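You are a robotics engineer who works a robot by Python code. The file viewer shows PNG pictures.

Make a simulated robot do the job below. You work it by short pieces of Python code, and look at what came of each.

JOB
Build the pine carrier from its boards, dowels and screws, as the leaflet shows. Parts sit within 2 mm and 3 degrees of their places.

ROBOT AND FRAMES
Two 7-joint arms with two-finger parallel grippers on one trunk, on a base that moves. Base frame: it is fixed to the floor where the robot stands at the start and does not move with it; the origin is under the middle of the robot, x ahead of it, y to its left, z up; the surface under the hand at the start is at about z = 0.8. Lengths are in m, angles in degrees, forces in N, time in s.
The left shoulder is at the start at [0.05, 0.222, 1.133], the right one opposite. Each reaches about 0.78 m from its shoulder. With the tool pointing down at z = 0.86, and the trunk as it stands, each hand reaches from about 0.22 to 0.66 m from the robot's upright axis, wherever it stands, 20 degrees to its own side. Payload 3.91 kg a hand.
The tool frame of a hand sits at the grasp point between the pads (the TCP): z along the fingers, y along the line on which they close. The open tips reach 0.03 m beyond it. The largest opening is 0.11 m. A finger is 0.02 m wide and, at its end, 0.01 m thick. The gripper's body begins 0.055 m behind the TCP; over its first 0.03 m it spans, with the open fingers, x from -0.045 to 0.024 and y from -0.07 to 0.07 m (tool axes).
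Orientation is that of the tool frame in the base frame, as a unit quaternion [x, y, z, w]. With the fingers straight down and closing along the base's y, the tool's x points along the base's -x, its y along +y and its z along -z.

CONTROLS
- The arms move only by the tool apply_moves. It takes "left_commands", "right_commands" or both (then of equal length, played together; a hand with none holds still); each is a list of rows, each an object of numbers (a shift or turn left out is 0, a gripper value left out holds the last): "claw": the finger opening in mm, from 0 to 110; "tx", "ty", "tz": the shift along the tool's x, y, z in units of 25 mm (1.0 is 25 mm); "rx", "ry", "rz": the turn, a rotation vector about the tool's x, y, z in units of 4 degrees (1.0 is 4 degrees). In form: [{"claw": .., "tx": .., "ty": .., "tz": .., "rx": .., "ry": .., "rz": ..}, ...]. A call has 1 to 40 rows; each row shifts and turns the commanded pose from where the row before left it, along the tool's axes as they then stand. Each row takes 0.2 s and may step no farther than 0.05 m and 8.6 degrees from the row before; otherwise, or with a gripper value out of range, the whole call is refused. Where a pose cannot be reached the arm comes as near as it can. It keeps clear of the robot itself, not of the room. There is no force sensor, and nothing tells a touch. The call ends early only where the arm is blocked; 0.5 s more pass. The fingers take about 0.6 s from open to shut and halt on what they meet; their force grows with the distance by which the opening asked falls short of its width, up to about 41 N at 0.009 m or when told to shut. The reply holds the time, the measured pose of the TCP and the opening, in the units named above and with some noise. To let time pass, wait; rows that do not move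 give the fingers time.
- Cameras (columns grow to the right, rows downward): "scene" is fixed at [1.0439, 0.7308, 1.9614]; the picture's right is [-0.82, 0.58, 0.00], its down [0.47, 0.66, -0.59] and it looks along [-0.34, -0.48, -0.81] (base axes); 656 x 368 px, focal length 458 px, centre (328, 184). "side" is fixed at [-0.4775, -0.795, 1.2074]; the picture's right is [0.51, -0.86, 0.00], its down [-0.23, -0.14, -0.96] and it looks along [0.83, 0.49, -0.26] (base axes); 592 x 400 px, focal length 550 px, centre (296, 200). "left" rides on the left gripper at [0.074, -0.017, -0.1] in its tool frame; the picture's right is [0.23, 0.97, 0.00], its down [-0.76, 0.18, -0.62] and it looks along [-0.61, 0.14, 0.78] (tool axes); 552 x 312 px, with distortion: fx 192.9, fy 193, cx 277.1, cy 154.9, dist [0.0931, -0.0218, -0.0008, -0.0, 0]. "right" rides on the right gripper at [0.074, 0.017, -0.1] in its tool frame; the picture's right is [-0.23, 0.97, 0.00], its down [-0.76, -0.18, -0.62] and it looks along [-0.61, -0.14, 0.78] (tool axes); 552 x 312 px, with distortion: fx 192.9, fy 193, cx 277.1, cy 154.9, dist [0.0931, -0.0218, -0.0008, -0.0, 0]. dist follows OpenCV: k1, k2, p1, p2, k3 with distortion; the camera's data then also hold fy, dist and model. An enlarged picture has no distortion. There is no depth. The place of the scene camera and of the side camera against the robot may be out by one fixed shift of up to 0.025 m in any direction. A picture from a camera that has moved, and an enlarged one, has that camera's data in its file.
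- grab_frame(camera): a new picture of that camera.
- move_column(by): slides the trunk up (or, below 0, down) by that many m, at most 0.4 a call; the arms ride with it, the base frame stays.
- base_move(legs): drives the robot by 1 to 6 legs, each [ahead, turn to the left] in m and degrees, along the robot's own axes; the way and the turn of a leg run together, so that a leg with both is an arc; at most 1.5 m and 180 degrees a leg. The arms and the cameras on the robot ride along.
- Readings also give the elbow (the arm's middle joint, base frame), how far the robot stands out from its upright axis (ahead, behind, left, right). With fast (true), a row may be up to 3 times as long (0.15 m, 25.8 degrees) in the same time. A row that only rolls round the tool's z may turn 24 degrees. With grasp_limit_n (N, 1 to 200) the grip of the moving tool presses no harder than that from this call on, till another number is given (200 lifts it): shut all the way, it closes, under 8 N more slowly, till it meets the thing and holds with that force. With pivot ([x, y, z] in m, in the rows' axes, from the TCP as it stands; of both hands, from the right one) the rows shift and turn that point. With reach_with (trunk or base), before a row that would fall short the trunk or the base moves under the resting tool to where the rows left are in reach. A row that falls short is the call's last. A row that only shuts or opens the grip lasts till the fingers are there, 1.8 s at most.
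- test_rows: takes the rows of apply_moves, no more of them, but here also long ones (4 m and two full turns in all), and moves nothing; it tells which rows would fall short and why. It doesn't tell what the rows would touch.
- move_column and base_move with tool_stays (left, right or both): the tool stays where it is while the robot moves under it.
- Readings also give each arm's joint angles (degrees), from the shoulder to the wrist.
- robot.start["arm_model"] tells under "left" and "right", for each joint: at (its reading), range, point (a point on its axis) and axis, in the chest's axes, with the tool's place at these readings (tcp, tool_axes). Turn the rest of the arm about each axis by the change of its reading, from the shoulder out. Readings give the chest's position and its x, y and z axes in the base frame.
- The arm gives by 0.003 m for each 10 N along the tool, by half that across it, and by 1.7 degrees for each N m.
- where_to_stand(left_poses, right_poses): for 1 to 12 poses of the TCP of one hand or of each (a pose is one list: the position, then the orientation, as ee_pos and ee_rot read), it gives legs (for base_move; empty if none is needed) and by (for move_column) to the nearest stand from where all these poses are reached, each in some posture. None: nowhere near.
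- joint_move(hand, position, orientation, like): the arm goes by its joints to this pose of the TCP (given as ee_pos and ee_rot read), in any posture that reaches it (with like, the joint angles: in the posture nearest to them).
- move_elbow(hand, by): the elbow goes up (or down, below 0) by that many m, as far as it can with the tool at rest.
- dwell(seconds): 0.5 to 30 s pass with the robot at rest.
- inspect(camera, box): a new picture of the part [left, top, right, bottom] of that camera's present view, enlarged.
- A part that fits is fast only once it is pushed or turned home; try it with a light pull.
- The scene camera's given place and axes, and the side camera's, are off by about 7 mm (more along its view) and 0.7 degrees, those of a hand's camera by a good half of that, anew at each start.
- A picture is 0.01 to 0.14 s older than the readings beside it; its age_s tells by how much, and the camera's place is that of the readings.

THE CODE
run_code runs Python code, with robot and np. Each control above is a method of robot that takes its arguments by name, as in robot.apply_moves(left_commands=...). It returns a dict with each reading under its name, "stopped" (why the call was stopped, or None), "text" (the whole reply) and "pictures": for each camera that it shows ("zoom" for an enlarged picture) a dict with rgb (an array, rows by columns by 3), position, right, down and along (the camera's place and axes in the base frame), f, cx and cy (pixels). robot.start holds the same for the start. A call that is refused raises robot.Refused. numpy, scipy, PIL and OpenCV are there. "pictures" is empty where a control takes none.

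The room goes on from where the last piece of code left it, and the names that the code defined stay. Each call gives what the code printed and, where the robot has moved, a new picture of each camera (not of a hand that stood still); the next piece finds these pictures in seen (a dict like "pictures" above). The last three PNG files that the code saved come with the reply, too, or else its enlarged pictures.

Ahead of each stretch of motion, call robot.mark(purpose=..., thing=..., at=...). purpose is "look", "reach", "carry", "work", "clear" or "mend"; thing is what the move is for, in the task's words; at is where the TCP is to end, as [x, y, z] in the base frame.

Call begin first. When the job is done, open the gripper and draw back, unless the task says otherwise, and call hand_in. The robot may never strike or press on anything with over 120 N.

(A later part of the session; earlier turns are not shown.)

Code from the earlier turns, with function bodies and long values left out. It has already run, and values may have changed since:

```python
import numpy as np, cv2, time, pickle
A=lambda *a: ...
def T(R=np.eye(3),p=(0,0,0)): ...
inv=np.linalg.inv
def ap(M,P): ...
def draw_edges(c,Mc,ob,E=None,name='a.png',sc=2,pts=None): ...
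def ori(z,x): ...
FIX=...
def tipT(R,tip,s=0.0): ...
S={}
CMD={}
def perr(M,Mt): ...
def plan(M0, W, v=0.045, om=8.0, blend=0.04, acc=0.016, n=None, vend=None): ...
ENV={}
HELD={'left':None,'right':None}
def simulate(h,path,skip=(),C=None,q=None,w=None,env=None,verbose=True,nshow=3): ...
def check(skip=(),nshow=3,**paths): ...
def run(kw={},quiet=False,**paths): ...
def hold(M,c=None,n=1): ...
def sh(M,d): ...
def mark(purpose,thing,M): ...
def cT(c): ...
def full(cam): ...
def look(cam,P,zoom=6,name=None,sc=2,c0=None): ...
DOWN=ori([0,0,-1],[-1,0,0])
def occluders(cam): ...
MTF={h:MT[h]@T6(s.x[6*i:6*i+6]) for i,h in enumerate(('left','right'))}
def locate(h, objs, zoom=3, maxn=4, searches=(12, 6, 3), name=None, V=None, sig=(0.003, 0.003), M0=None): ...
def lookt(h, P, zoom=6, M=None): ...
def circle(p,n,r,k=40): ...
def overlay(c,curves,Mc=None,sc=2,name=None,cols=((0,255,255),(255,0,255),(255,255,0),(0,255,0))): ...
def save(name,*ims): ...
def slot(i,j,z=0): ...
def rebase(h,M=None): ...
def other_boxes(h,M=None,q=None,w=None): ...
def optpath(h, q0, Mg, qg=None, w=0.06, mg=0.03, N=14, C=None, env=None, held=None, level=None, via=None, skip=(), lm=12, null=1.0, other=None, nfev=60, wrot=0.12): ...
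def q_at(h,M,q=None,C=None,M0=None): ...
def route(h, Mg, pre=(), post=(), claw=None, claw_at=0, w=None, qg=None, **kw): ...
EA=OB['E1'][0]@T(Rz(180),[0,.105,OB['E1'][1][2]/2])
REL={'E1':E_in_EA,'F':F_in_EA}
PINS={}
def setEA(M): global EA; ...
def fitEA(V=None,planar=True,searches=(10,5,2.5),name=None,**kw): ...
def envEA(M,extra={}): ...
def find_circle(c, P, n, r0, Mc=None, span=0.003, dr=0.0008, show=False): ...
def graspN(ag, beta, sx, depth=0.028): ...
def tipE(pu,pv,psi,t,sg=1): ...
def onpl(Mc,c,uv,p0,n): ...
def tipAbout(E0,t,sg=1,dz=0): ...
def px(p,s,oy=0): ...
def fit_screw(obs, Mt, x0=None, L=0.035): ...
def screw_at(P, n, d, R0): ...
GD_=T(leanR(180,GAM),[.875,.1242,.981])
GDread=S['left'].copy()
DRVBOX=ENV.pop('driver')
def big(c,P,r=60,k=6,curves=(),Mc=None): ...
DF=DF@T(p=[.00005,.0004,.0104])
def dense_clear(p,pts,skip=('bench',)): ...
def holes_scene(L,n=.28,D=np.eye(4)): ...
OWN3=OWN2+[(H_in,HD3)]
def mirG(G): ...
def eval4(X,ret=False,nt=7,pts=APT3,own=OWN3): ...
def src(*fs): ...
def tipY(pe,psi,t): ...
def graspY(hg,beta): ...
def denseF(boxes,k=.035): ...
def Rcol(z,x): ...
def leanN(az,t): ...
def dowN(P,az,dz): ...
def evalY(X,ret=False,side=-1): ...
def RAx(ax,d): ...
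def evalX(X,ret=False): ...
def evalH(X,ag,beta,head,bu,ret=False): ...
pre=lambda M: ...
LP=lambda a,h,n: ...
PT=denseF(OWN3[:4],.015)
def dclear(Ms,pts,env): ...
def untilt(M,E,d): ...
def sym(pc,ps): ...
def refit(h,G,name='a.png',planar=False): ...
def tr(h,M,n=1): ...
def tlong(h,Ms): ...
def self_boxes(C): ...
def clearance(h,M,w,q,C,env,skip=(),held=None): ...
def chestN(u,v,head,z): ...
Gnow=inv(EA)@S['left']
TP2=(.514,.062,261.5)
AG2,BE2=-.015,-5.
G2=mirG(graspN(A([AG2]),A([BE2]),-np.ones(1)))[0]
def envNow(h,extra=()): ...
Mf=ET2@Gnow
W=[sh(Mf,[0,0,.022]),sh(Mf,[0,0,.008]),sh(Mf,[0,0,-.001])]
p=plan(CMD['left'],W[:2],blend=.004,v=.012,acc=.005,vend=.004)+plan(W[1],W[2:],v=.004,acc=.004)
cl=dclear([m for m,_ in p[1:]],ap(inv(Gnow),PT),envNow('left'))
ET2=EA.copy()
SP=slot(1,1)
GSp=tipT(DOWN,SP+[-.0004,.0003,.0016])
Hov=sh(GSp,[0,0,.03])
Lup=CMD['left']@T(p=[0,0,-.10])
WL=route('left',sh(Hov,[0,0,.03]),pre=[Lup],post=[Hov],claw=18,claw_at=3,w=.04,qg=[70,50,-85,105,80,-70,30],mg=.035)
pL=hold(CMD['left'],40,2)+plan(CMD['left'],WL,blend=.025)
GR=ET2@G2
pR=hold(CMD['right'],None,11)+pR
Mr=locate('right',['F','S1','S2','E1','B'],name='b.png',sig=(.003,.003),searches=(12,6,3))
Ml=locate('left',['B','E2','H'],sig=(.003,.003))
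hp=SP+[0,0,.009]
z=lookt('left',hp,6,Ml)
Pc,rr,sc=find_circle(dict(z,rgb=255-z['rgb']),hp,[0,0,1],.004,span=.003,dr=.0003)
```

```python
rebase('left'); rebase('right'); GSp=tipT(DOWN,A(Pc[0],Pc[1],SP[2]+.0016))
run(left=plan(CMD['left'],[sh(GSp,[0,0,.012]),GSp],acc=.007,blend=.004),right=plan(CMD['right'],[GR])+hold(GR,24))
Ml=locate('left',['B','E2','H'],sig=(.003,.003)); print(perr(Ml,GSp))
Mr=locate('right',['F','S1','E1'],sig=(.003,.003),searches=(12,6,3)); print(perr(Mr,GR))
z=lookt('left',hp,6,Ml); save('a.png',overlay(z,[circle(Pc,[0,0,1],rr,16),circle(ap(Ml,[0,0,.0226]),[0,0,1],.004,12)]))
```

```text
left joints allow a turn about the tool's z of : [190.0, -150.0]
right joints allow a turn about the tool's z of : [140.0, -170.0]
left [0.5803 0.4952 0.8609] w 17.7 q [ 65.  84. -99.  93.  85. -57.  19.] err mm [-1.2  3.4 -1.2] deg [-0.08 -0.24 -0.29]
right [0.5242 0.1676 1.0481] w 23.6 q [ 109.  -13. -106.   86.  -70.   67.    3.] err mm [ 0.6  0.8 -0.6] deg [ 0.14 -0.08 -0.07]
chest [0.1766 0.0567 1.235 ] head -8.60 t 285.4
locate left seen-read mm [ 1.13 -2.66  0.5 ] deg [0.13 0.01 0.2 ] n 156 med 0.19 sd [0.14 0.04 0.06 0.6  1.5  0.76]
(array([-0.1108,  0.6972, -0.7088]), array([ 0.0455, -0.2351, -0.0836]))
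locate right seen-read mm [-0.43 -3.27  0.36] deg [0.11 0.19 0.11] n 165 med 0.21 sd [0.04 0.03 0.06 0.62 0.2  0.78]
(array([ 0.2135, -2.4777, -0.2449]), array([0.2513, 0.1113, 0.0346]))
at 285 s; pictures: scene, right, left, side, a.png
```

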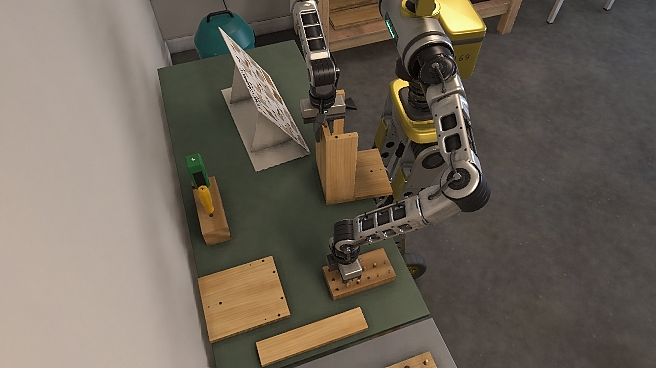

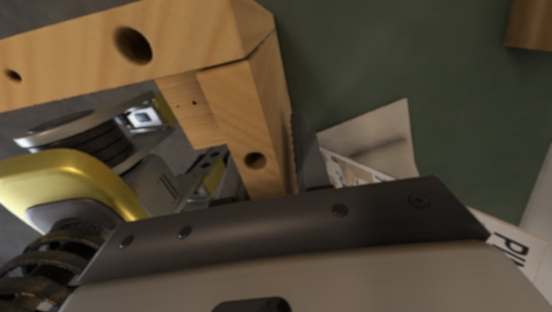

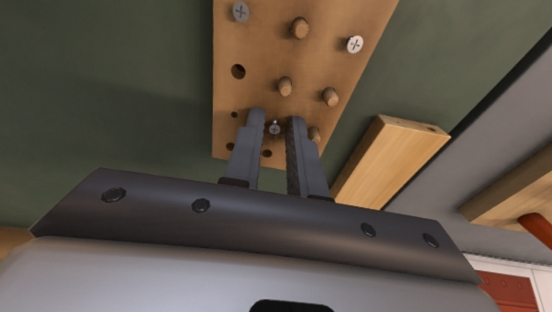

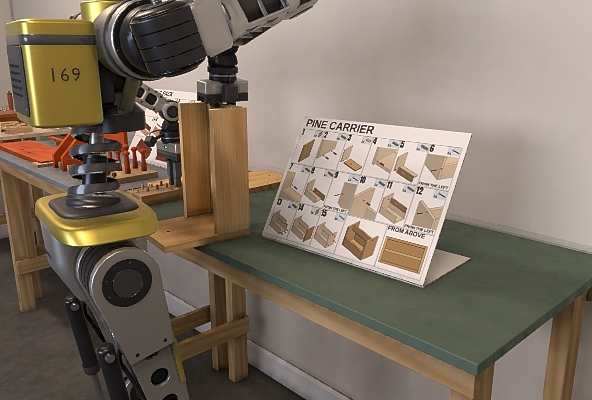

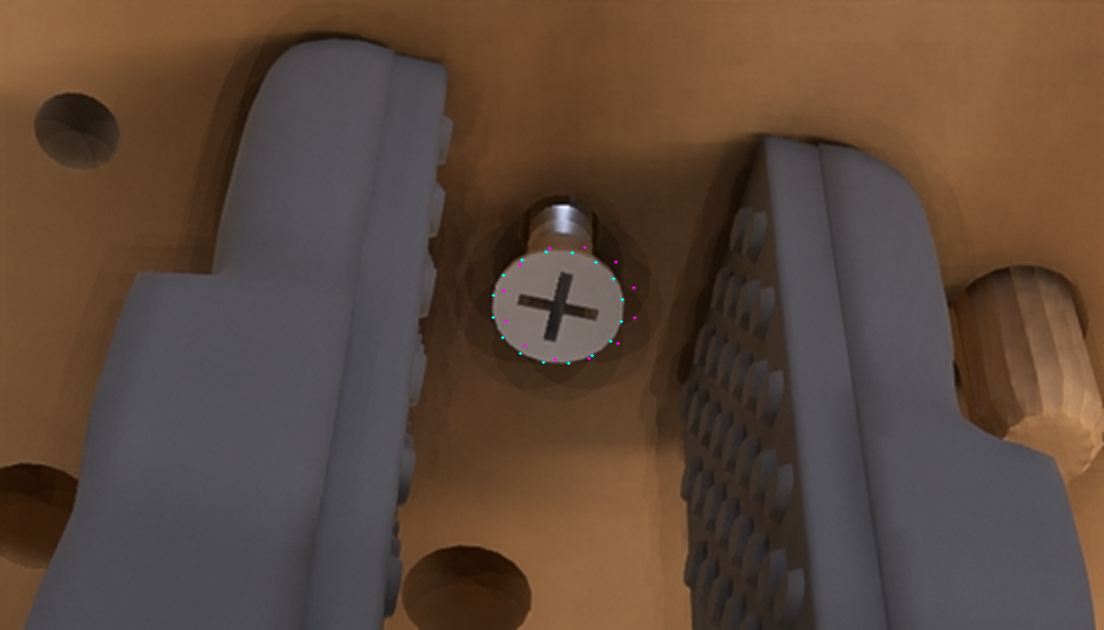

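```python
GRr=inv(EA)@Mr; rebase('right'); E0=EA.copy(); E90=tipAbout(E0,90,-1)
def tip_plan(E0,G,t0,t1,M0,dz=0):
    ts=np.linspace(t0,t1,19)[1:]; return plan(M0,[tipAbout(E0,t,-1,dz)@G for t in ts],blend=.004,v=.03,om=4.6,acc=.006,vend=.004)
pR=tip_plan(E0,GRr,0,90,CMD['right']); print(len(pR),dclear([m for m,_ in pR],ap(inv(GRr),PT),{k:v for k,v in envNow('right').items() if 'other' not in k}))
nS=E90[:3,2]; scr=ap(E90,[.082,.064,-.0156]); print(scr,nS)
RS=ori(nS,[-1,0,0]); SH,SA,SL=A(0,0,.0226),A(0,0,1.),.035
L0c=sh(CMD['left'],[0,-.0006,.0003]); Lup=sh(L0c,[0,0,.05]); LS=screw_at(scr,nS,.03,RS)
envT=envEA(E90); HELD['left']=A([[0,0,.058]])
WL=optpath('left',q_at('left',Lup),sh(LS,-nS*.03),[64,66,-120,115,17,45,115],w=.01,env=envT,other={},mg=.04)
pL=plan(L0c,[Lup]+WL+[LS],blend=.02,acc=.012); print(len(pL))
n=max(len(pR)+3,len(pL)); pL=plan(L0c,[Lup]+WL+[LS],blend=.02,acc=.012,n=n)
sk=('E1','F','S1','S2',('held','block'),('held','pins'),('tip','pins'),('tip','block'),('finger','pins')); check(left=pL,right=pR,skip=sk,nshow=4)
def moving_gap(h,p,Es,boxes,w=.01):
    Q,_=simulate(h,p,verbose=False); out=[]
    for i,((m,_),q) in enumerate(zip(p,Q)):
        E=Es[min(i,len(Es)-1)]; c=clearance(h,m,w,q,S['C'],{str(j):(E@b[0],b[1]) for j,b in enumerate(boxes)},tuple(self_boxes(S['C'])),HELD[h])[0]; out.append((c[0],i,c[1]))
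    return sorted(out)[:3]
print(moving_gap('left',pL,[m@inv(GRr) for m,_ in pR],OWN3[:4]))
```

```text
25 [(12, 'sheet'), (13, 'plate'), (20, 'torso'), (54, 'gusset')]
[0.453  0.0709 0.9718] [-0.1444 -0.9895  0.    ]
optpath left costs [0.038] len 0.49 q end [  71.   73. -127.  110.   12.   57.  119.]
21
left 28 rows; ik err 0.0 mm; limit margin (15, 3, 25); q end [  74.   68. -130.  112.   18.   52.  114.] clear [(13, 'held', 'bench', 0), (34, 'finger', 'block', 0), (40, 'body', 'bench', 16), (41, 'tip', 'bench', 14)]
right 25 rows; ik err 0.0 mm; limit margin (11, 2, 0); q end [  34.   58.  -83.   79.   -0.   74. -140.] clear [(33, 'wrist', 'bench', 24), (38, 'body', 'sheet', 24), (55, 'body', 'plate', 24), (57, 'body', 'gusset', 24)]
arm gap (0.202, 'upper', 'body', 0)
test_rows: every row is in reach 
[(0.0296, 27, 'held'), (0.0382, 26, 'held'), (0.055, 25, 'held')]
at 285 s; pictures: scene, side
```

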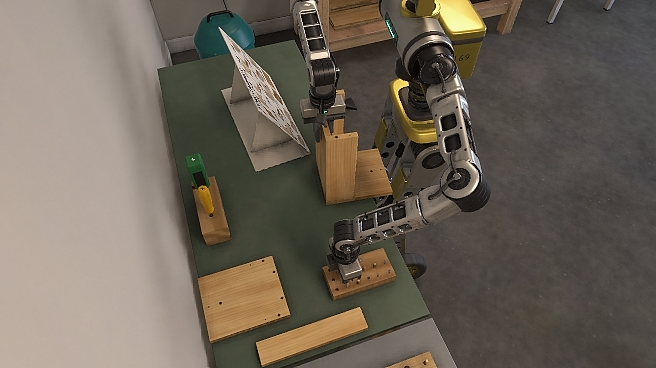

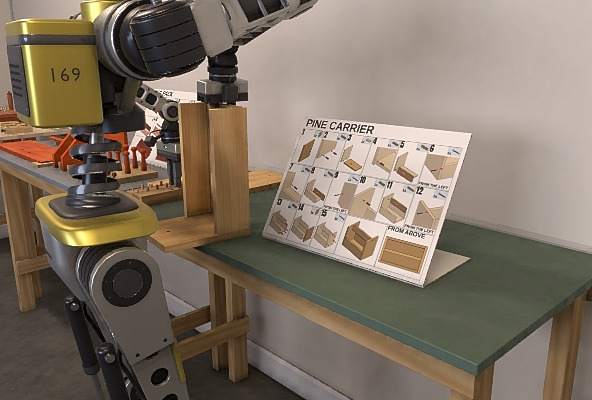

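```python
mark('work','End A with floor and sides',pR[-1][0])
run(left=hold(L0c,0),right=hold(CMD['right'],0),quiet=True); print(S['leftw'],S['rightw']); assert .005<S['leftw']<.01 and .012<S['rightw']<.018
run(left=pL,right=pR)
setEA(E90); V=[look('side',ap(EA,[0,.05,.05]),4),look('side',ap(EA,[0,.05,.22]),4),look('scene',ap(EA,[0,.1,0]),5),look('scene',ap(EA,[.05,.05,.2]),5)]
for c_ in V: c_['occ']=occluders(c_['cam'])
fitEA(V,planar=False,name='a.png',searches=(14,6,3)); print(perr(EA,E90))
```

```text
left joints allow a turn about the tool's z of : [190.0, -150.0]
right joints allow a turn about the tool's z of : [140.0, -170.0]
0.0064 0.0158
left joints allow a turn about the tool's z of : [310.0, -60.0]
right joints allow a turn about the tool's z of : [330.0, -40.0]
left [0.4636 0.1608 0.9735] w 6.4 q [  68.   71. -123.  113.   14.   52.  118.] err mm [-2.   3.2  1.7] deg [-0.4  -0.03  0.11]
right [ 0.4736 -0.1813  0.9054] w 15.8 q [  34.   59.  -83.   81.    0.   73. -140.] err mm [0.6 2.  3. ] deg [ 0.69 -0.14 -0.26]
chest [0.1769 0.0578 1.231 ] head -8.60 t 292.1
fit ['E1', 'F', 'S1', 'S2'] moved mm [1.12 0.32 1.  ] deg [-0.3  -0.12  0.02] n 471 sd [0.  0.1 0.  0.3 0.4 0.4]
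   med px 0.42, share within 1 px 0.79
   End A centre [0.4112 0.0617 0.8901] a [-0.002  0.005  1.   ] n [-0.144 -0.99   0.005] psi -69.03
(array([1.0806, 0.3489, 0.6334]), array([-0.3019, -0.1156,  0.0238]))
at 292 s; pictures: scene, right, left, side, a.png
```

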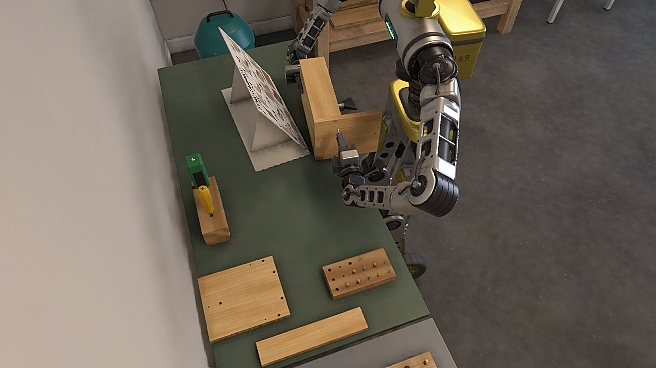

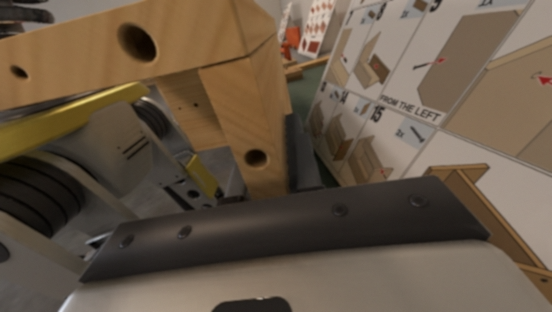

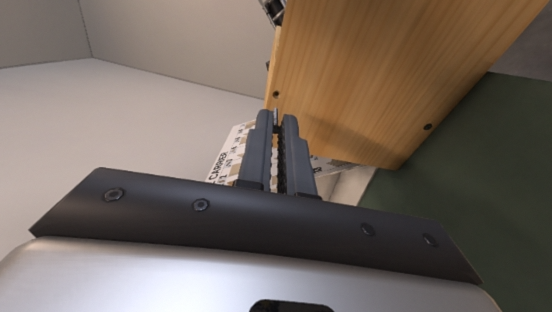

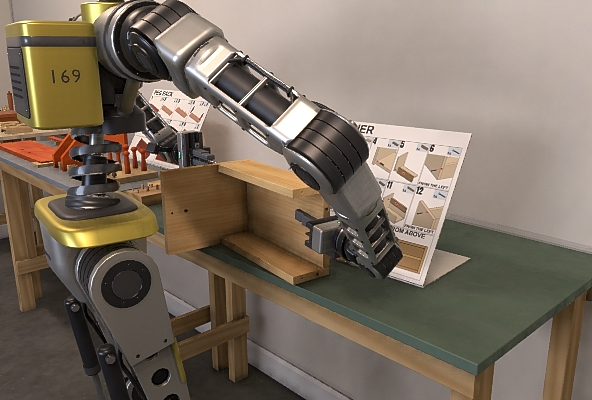

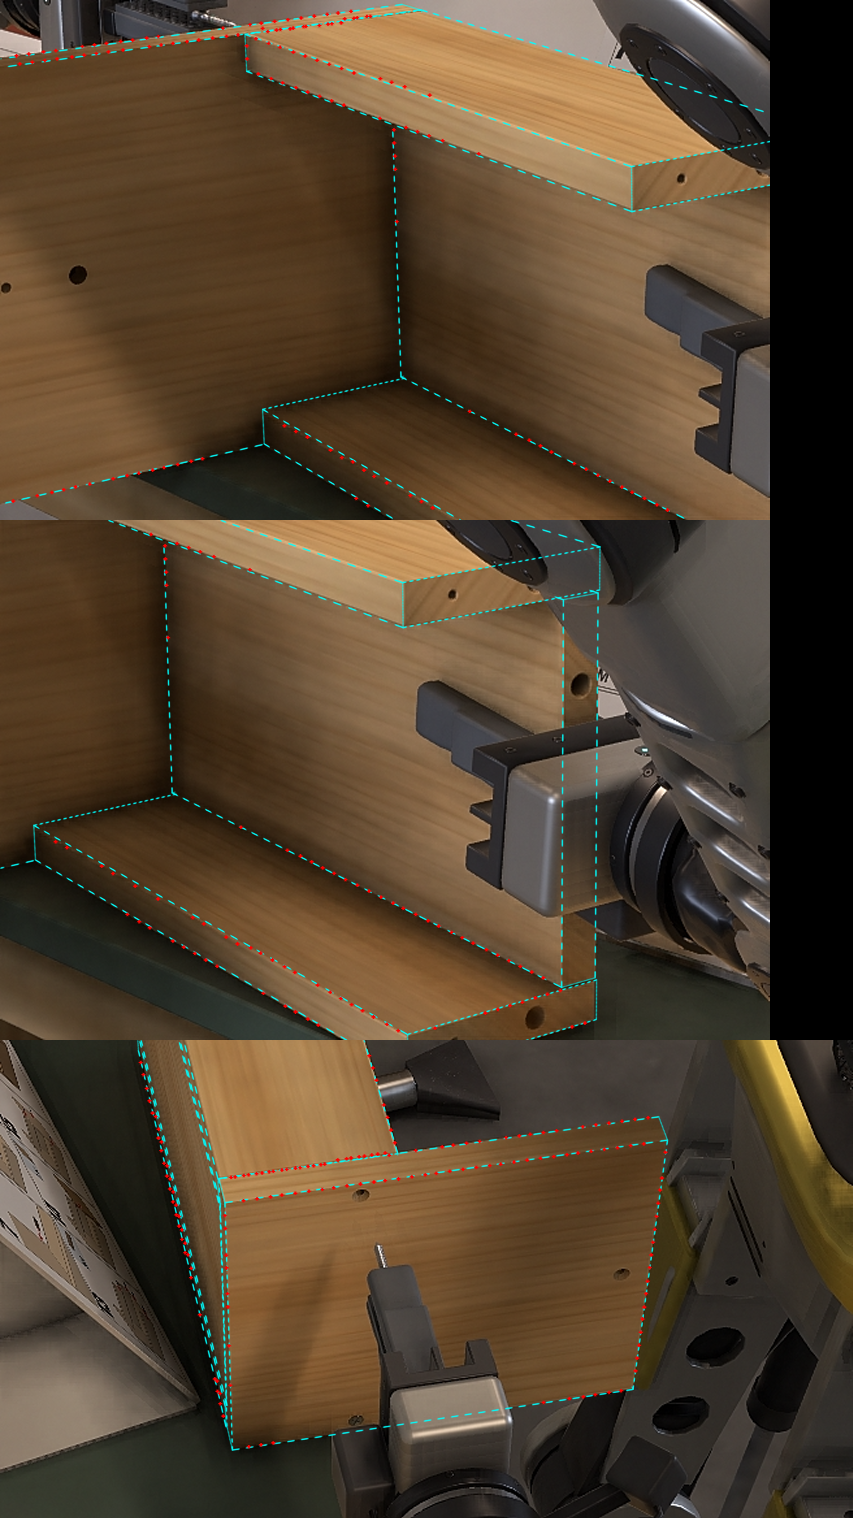

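```python
nS=EA[:3,2].copy(); scr=ap(EA,[.082,.064,-.0156])
Ml=locate('left',['E1'],sig=(.003,.003)); print(perr(Ml,LS))
zl=lookt('left',ap(Ml,[0,0,.055]),6,Ml); m=ap(Ml,[0,0,.045]); zc=look('scene',m,6); zs=look('side',m,6)
cv=[circle(scr,nS,.004,16),ap(Ml,SH+np.outer([0,SL*.5,SL],SA))]
i1,f1=big(zl,ap(Ml,[0,0,.052]),120,4,cv); i2,f2=big(zc,ap(Ml,[0,0,.062]),60,8,cv); i3,f3=big(zs,m,60,8,cv)
save('a.png',np.hstack([i1,i2]),i3[200:760])
```

```text
locate left seen-read mm [ 2.16 -1.48 -1.7 ] deg [ 0.05 -0.15  0.01] n 73 med 0.05 sd [0.53 0.52 0.27 2.59 1.71 1.88]
(array([0.1714, 1.6962, 0.002 ]), array([-0.3562, -0.176 ,  0.1141]))
at 292 s; pictures: a.png
```

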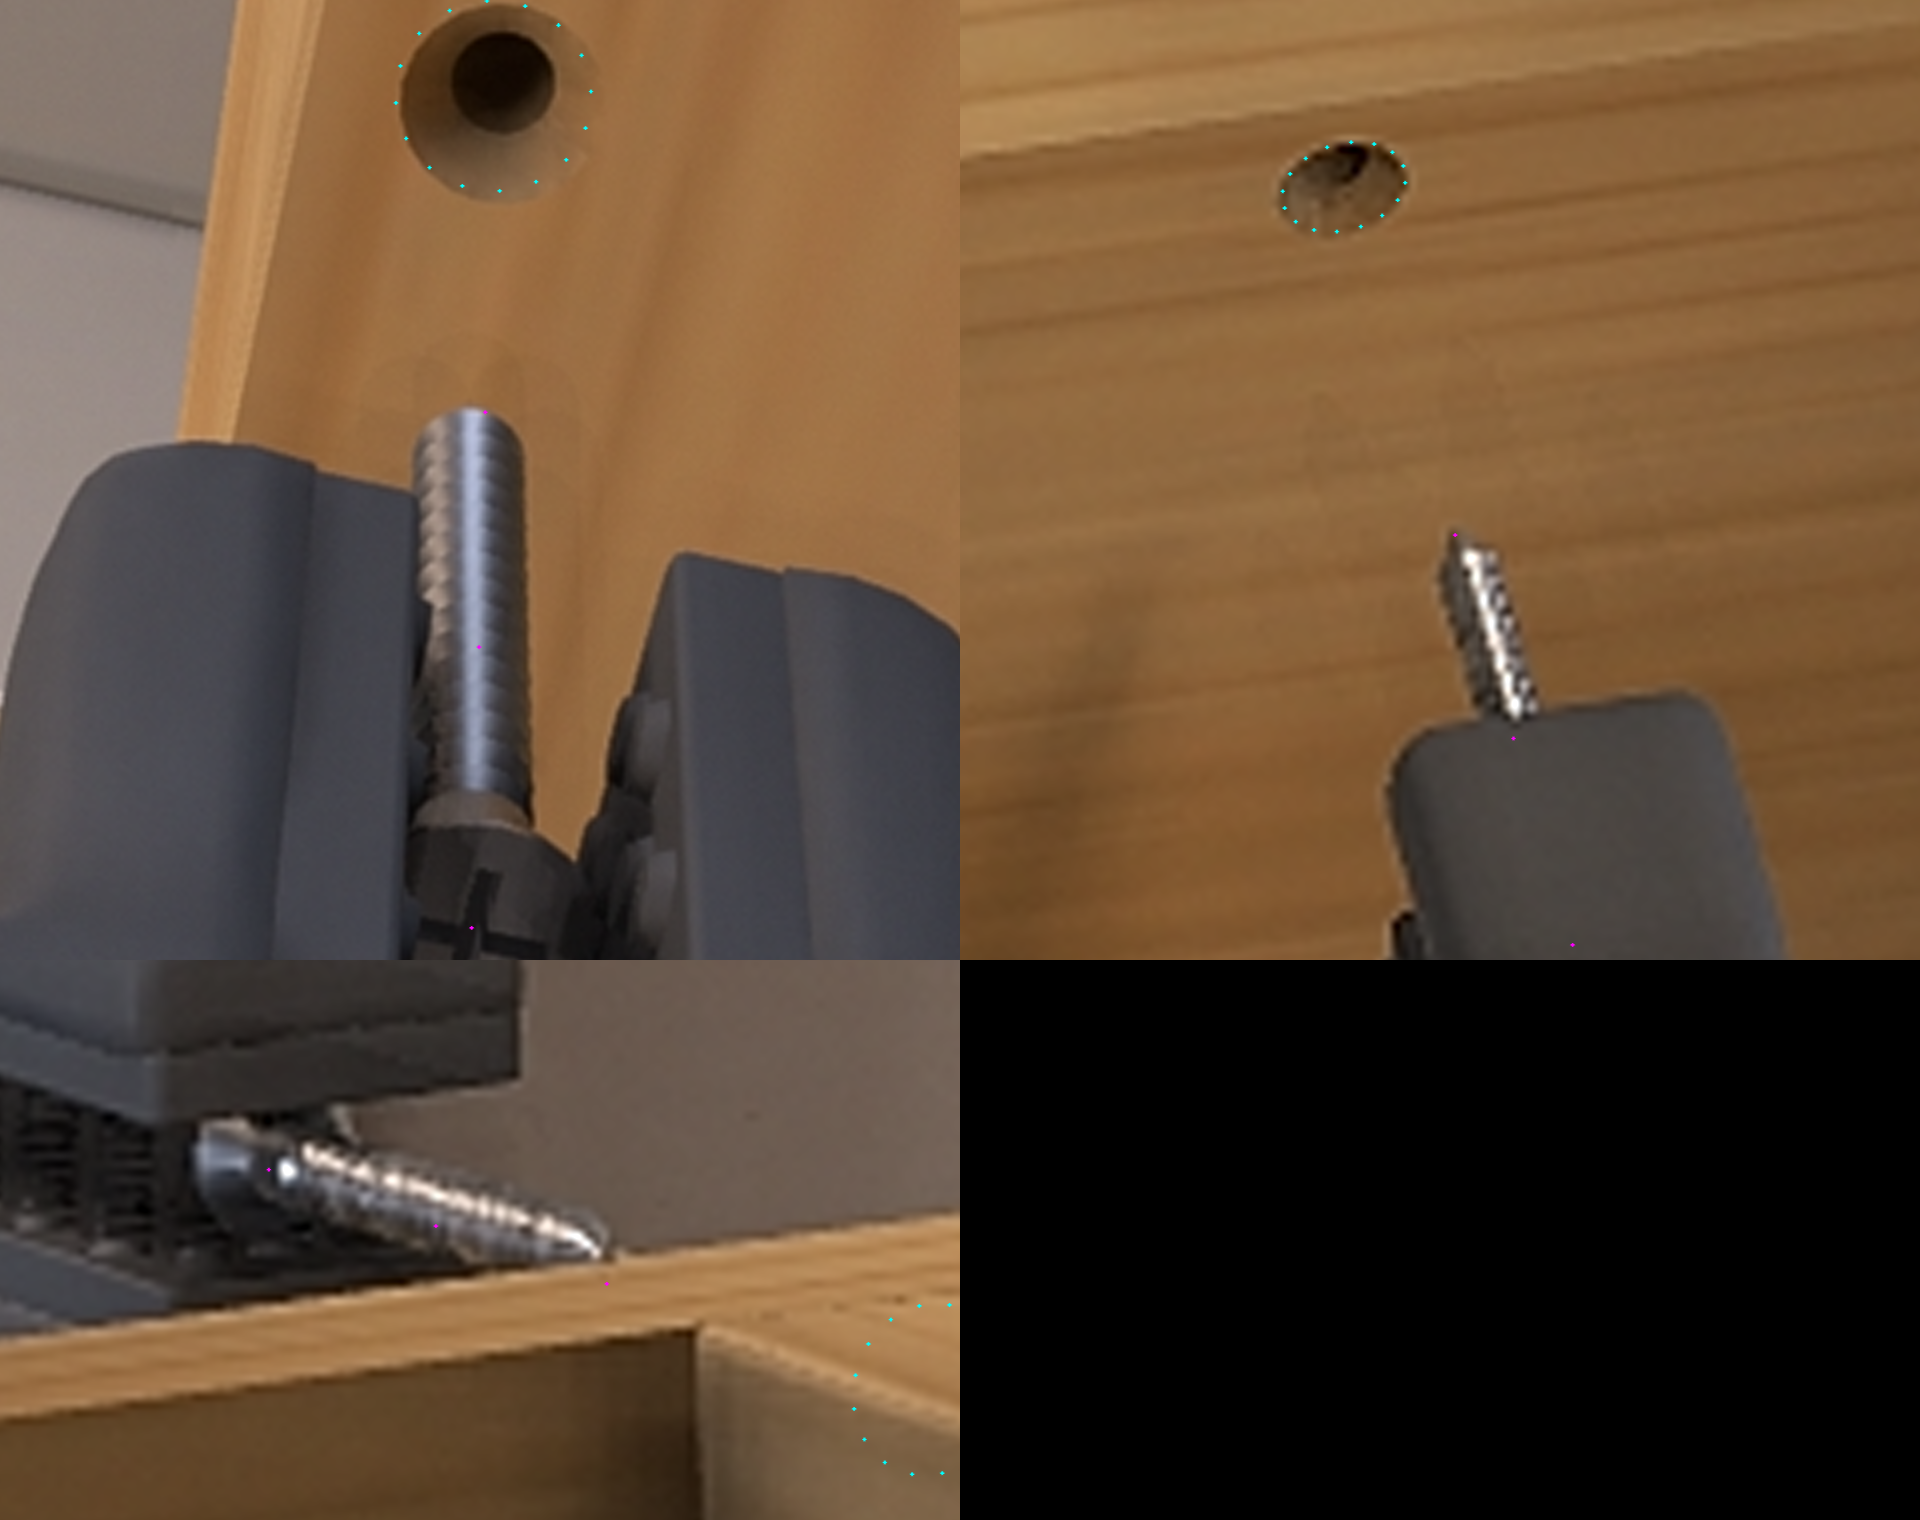

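```python
Ph=onpl(zl['M'],zl,[f1((502,103))],scr,nS)[0]; print('hole by hand cam - model',(Ph-scr)*1e3)
Ml2=sh(Ml,scr-Ph); zl['M']=Ml2@MTF['left']
SH,SA,SL=fit_screw([(zl,f1((478,932)),0),(zl,f1((468,445)),None),(zl,f1((472,780)),None),(zc,f2((495,530)),'tip'),(zc,f2((547,712)),None),(zs,f3((612,1258-960+200)),None)],Ml2)
rebase('left',Ml2); L1=screw_at(scr,nS,.006,RS); print(perr(L1,Ml2))
mark('carry','screw',screw_at(scr,nS,-.0175,RS)); run(left=plan(CMD['left'],[L1],acc=.007),right=hold(sh(CMD['right'],[0,0,-.0015])))
Ml=locate('left',['E1'],sig=(.003,.003)); print(perr(Ml,L1))
def scr_views(Ml):
    global zl,zc,f1,f2
    tp=ap(Ml,SH+SA*SL); zl=lookt('left',tp,6,Ml); zc=look('scene',tp,6); cv=[circle(scr,nS,.004,16),ap(Ml,SH+np.outer([0,SL*.5,SL],SA)),np.atleast_2d(scr)]
    i1,f1=big(zl,tp,100,4,cv); i2,f2=big(zc,tp,40,10,cv); save('a.png',np.hstack([i1,i2]))
scr_views(Ml)
```

```text
hole by hand cam - model [ 0.1723 -0.0272 -0.4221]
head mm [-0.03  0.18 22.46] tilt deg [-0.5 -1.3] L 34.6 tip [-0.34 -0.59 57.08] res [ 0.4 -0.1 -0.2 -0.3 -0.   0.3 -0.4 -0.1 -0.  -0.1 -0.5]
(array([ -2.4968, -25.2497,   0.3184]), array([ 1.3343,  0.0309, -0.5931]))
left joints allow a turn about the tool's z of : [360.0, -70.0]
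right joints allow a turn about the tool's z of : [330.0, -40.0]
left [0.4611 0.1336 0.9726] w 6.4 q [  68.   68. -122.  115.   15.   46.  118.] err mm [-2.1 -0.5  0.1] deg [ 0.16  0.22 -0.06]
right [ 0.4724 -0.183   0.9036] w 15.8 q [  34.   59.  -83.   80.    0.   73. -140.] err mm [-0.6  0.3  2.7] deg [ 0.69 -0.14 -0.26]
chest [0.1768 0.0575 1.231 ] head -8.60 t 293.0
locate left seen-read mm [ 2.47 -0.45  0.25] deg [-0.03 -0.11 -0.14] n 57 med 0.07 sd [0.5  0.52 0.17 2.52 1.8  1.93]
(array([ 0.399 , -0.9783,  0.3046]), array([ 0.1276,  0.1134, -0.1987]))
at 293 s; pictures: scene, left, side, a.png
```

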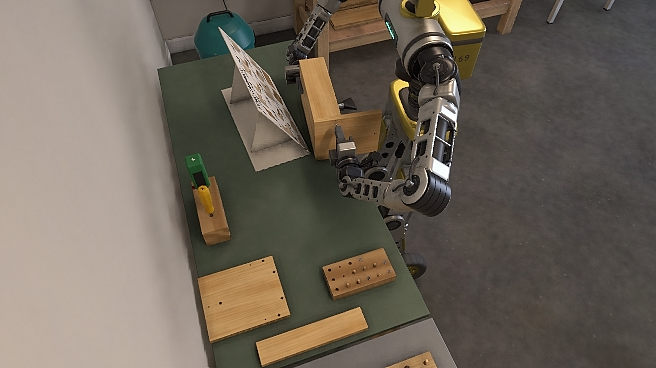

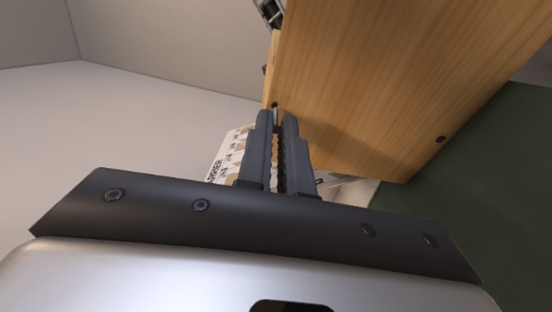

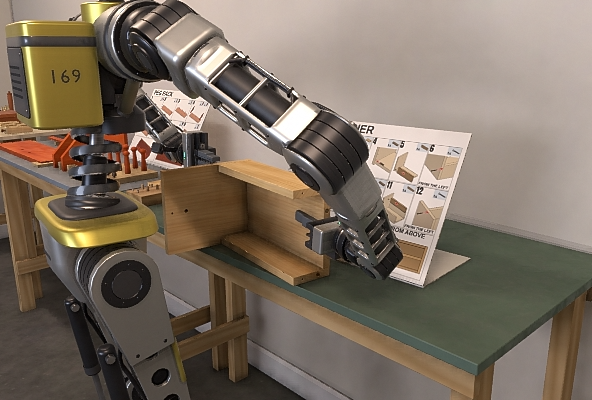

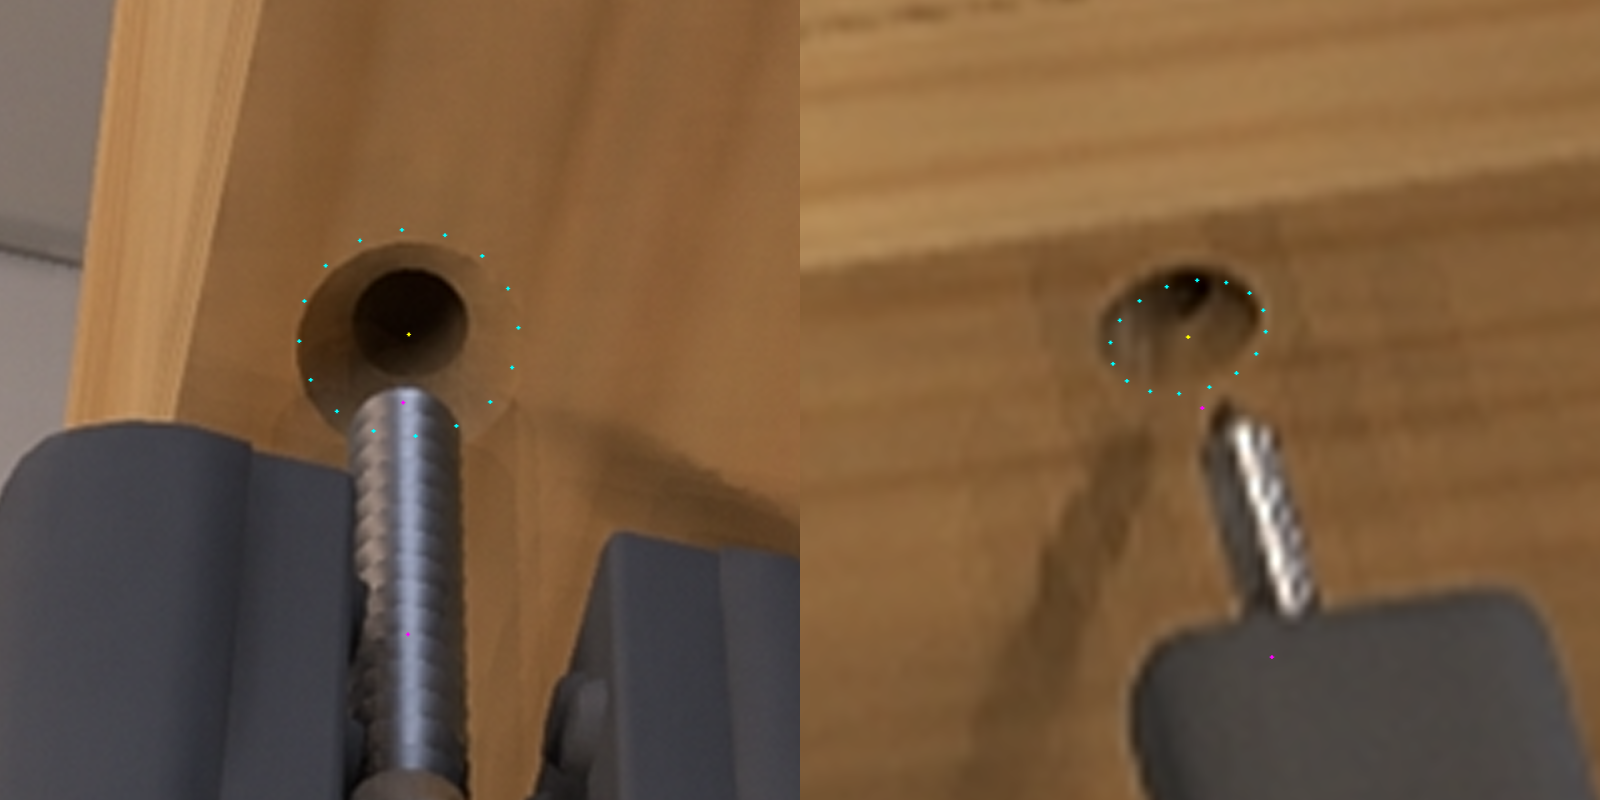

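```python
du=-EA[:3,1]*.0008; L2=sh(screw_at(scr,nS,.001,RS),du); L3=sh(screw_at(scr,nS,-.0168,RS),du); r0=S['right'].copy()
run(left=plan(CMD['left'],[L2,L3],v=.005,acc=.003,blend=.002))
print('R moved',perr(S['right'],r0)[0])
Ml=locate('left',['E1'],sig=(.003,.003)); print(perr(Ml,L3)); scr_views(Ml)
```

```text
left joints allow a turn about the tool's z of : [360.0, -70.0]
left [0.4595 0.1133 0.9724] w 6.4 q [  66.   65. -120.  116.   18.   42.  116.] err mm [-1.1  1.9 -0.3] deg [0.16 0.14 0.02]
chest [0.1768 0.0576 1.231 ] head -8.60 t 295.0
R moved [0.0145 0.3159 0.    ]
locate left seen-read mm [-0.35 -2.44 -0.13] deg [-0.04 -0.09 -0.12] n 36 med 0.05 sd [2.97 0.67 0.21 2.95 2.5  1.96]
(array([-1.4571, -0.5809, -0.3845]), array([ 0.1247,  0.0513, -0.1068]))
at 295 s; pictures: scene, left, side, a.png
```

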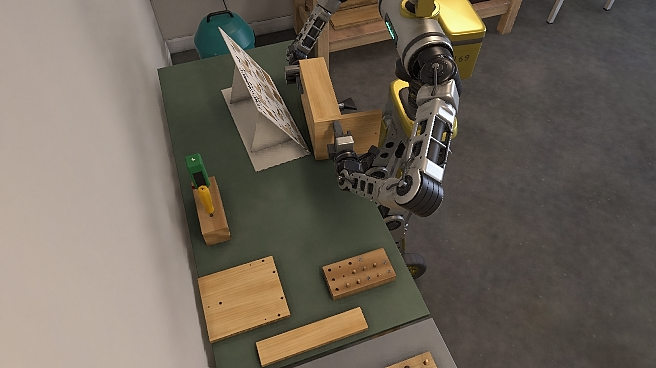

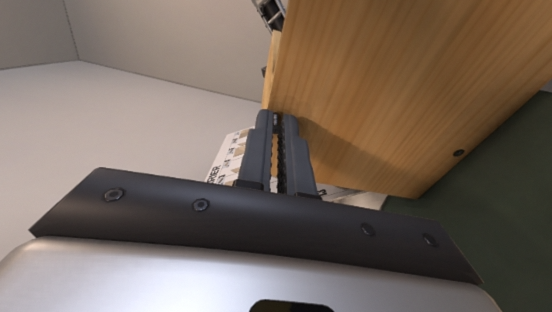

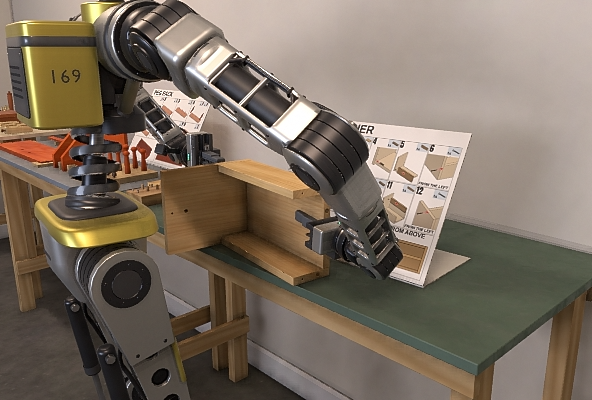

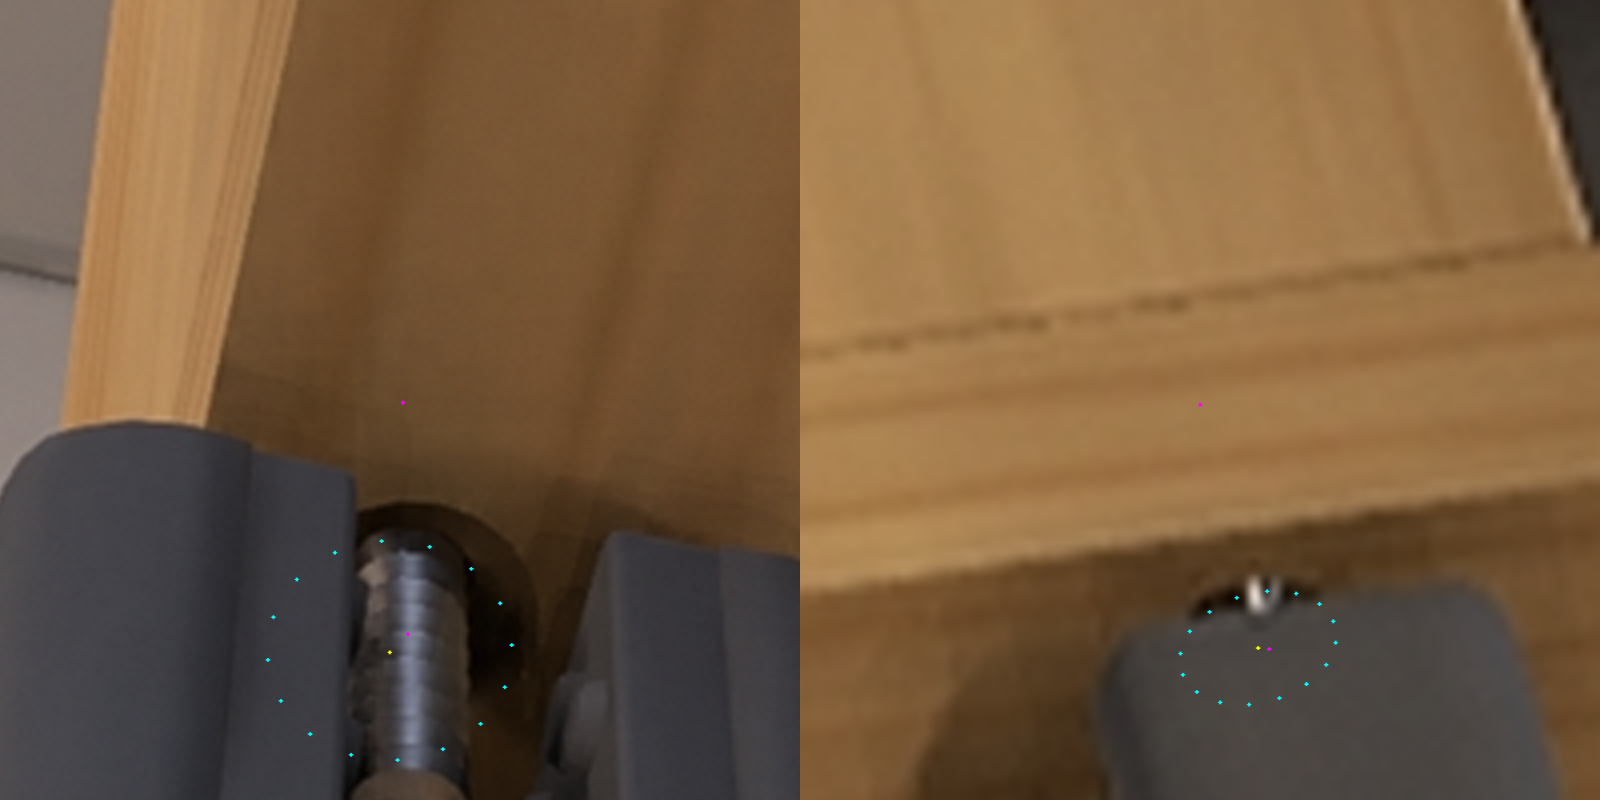

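```python
print(GD_.round(4),GDread.round(4),FIX['driver'],'DRVBOX' in globals() and DRVBOX)
D=GD_@DF; print('tip',D[:3,3],D[:3,2])
zc=look('scene',[.876,.124,.95],5.5); DB={'d':(D@T(p=[0,0,-.156]),A(.042,.042,.112))}
im=draw_edges(zc,cT(zc),DB,None,None,2.4,pts=ap(D,[[0,0,-s] for s in (.064,.08,.1,.212)])); save('a.png',im)
```

```text
[[-0.8829  0.      0.4695  0.875 ]
 [ 0.      1.     -0.      0.1242]
 [-0.4695  0.     -0.8829  0.981 ]
 [ 0.      0.      0.      1.    ]] [[-0.8803  0.002   0.4743  0.873 ]
 [ 0.0007  1.     -0.003   0.1264]
 [-0.4743 -0.0023 -0.8803  0.9813]
 [ 0.      0.      0.      1.    ]] (array([[1.    , 0.    , 0.    , 0.88  ],
       [0.    , 1.    , 0.    , 0.124 ],
       [0.    , 0.    , 1.    , 0.9485],
       [0.    , 0.    , 0.    , 1.    ]]), array([0.048, 0.04 , 0.159])) (array([[1.    , 0.    , 0.    , 0.88  ],
       [0.    , 1.    , 0.    , 0.124 ],
       [0.    , 0.    , 1.    , 0.9485],
       [0.    , 0.    , 0.    , 1.    ]]), array([0.048, 0.04 , 0.159]))
tip [0.8798 0.1249 0.8036] [ 0. -0. -1.]
at 295 s; pictures: a.png
```

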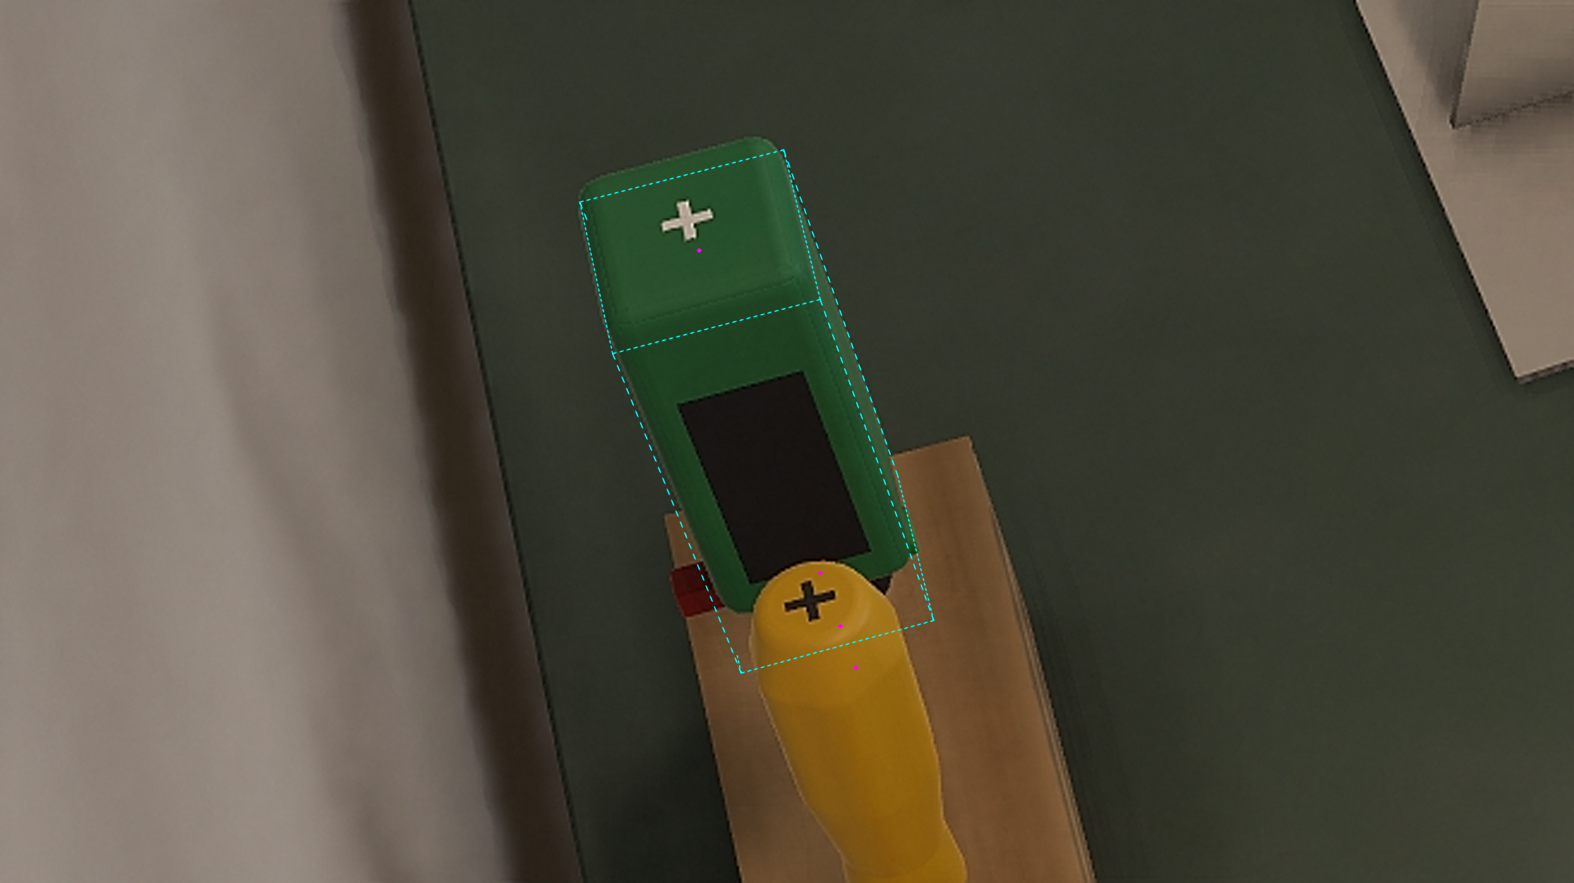

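```python
print(onpl(cT(zc),zc,[px((686,220),2.4)],[0,0,1.024],[0,0,1]))
c=full('scene'); c1=robot.grab_frame(camera='scene')['pictures']['scene']['rgb']
def cen(im):
    a=im[152:166,187:201].astype(float); w=np.maximum(a[...,0]-np.median(a[4:10,4:10,0])*.7-25,0)*(a[...,0]>90); yy,xx=np.mgrid[152:166,187:201]; return A((w*xx).sum()/w.sum(),(w*yy).sum()/w.sum())
for im in (c['rgb'],c1): print(cen(im),onpl(cT(c),c,[cen(im)],[0,0,1.024],[0,0,1]))
GD2=sh(GD_,[-.001,-.0015,0]); Pre=GD2@T(p=[0,0,-.085])
Lin=CMD['left']@T(p=[0,0,.0015]); Lb=CMD['left']@T(p=[0,0,-.04]); HELD['left']=None
ENV['scr']=(T(ori(nS,[0,0,1]),scr-nS*.01),A(.008,.008,.02))
WL=route('left',Pre,pre=[Lb],claw=62,claw_at=4,qg=[75,25,-70,69,50,-80,55],via={.55:(.72,.22,1.03),.8:(.80,.16,1.07)},mg=.035)
pL=hold(Lin)+hold(Lin,16,2)+plan(Lin,WL,blend=.02); check(left=pL,nshow=5)
Q,_=simulate('left',pL,verbose=False)
for (m,c),q in list(zip(pL,Q))[::2]: print(m[:3,3].round(3),m[:3,2].round(2),np.degrees(q).round(),c)
print(np.degrees(q_at('left',GD2,Q[-1])).round())
```

```text
[[0.8802 0.1237 1.024 ]]
[192.7233 154.0508] [[0.877  0.1041 1.024 ]]
[192.6743 159.0065] [[0.88   0.1214 1.024 ]]
optpath left costs [0.026] len 0.43 q end [  98.   24. -107.   68.   78.  -64.   58.]
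left 20 rows; ik err 0.0 mm; limit margin (25, 3, 4); q end [ 102.   23. -113.   68.   83.  -61.   59.] clear [(-1, 'tip', 'scr', 0), (8, 'tip', 'E1', 1), (12, 'tip', 'driver', 19), (24, 'tip', 'S2', 1), (43, 'tip', 'yellow', 19)]
arm gap (0.23, 'tip', 'tip', 0)
test_rows: every row is in reach 
[0.46  0.11  0.973] [-0.15 -0.99 -0.02] [  66.   64. -120.  116.   18.   42.  116.] None
[0.46  0.11  0.973] [-0.15 -0.99 -0.02] [  66.   64. -120.  116.   18.   42.  116.] None
[0.476 0.151 0.974] [-0.12 -0.99 -0.03] [  69.   70. -122.  114.   14.   47.  118.] None
[0.535 0.153 0.977] [ 0.12 -0.98 -0.13] [  69.   72. -116.  115.   23.   35.  111.] None
[0.595 0.159 0.984] [ 0.33 -0.91 -0.24] [  68.   73. -108.  116.   33.   19.  102.] None
[0.651 0.174 0.999] [ 0.5  -0.78 -0.38] [ 68.  73. -98. 117.  39.   0.  97.] None
[0.703 0.201 1.022] [ 0.61 -0.59 -0.52] [  84.   71. -105.  115.   46.  -17.   93.] None
[0.762 0.183 1.049] [ 0.61 -0.41 -0.68] [  98.   57. -110.  104.   62.  -34.   82.] None
[0.807 0.146 1.064] [ 0.55 -0.22 -0.8 ] [ 103.   39. -112.   88.   75.  -48.   70.] None
[0.829 0.125 1.058] [ 0.48 -0.04 -0.87] [ 102.   25. -113.   72.   82.  -59.   61.] None
[  90.   15. -113.   48.   85.  -53.   49.]
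at 295 s; pictures: scene, side
```

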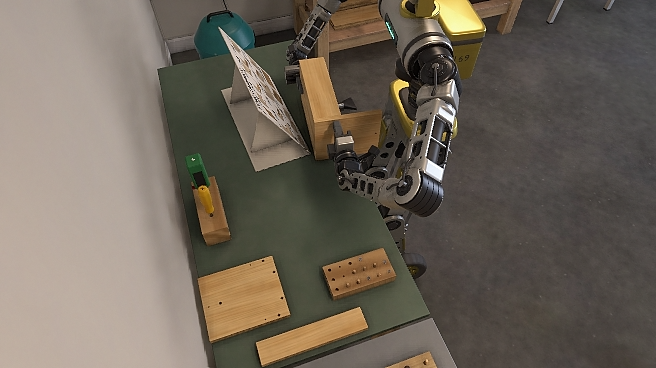

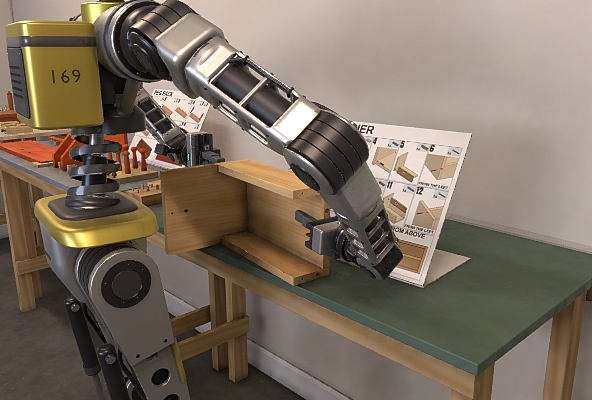

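```python
GD2=sh(GD_,[0,-.001,0])
pL=hold(Lin)+hold(Lin,16,2)+plan(Lin,WL+[GD2],blend=.02,vend=.008); check(left=pL,nshow=5,skip=(('tip','scr'),))
mark('reach','driver',GD2); run(left=pL); print(perr(S['left'],GDread))
zc=look('scene',[.87,.124,.98],5); zl=lookt('left',[.88,.124,.93],2.2); z2=look('scene',scr,6)
save('a.png',np.hstack([cv2.resize(zc['rgb'],None,fx=1.3,fy=1.3)[:468],cv2.resize(zl['rgb'],None,fx=1.5,fy=1.5)[:468]]),big(z2,scr-nS*.01,40,8,[circle(scr-nS*.0185,nS,.004,12)])[0])
```

```text
left 23 rows; ik err 0.0 mm; limit margin (25, 3, 4); q end [  90.   15. -113.   47.   85.  -53.   49.] clear [(7, 'body', 'driver', 22), (8, 'tip', 'E1', 1), (10, 'tip', 'driver', 18), (14, 'finger', 'scr', 0), (19, 'finger', 'yellow', 21)]
arm gap (0.23, 'tip', 'tip', 0)
test_rows: every row is in reach 
left joints allow a turn about the tool's z of : [220.0, -120.0]
left [0.8754 0.1251 0.9794] w 61.6 q [  90.   14. -115.   47.   86.  -52.   49.] err mm [ 0.4  1.9 -1.6] deg [0.17 0.34 0.23]
chest [0.1769 0.0582 1.2347] head -8.60 t 300.1
(array([ 2.442 , -1.2832, -1.9   ]), array([0.3013, 0.6593, 0.3417]))
at 300 s; pictures: scene, left, side, a.png
```

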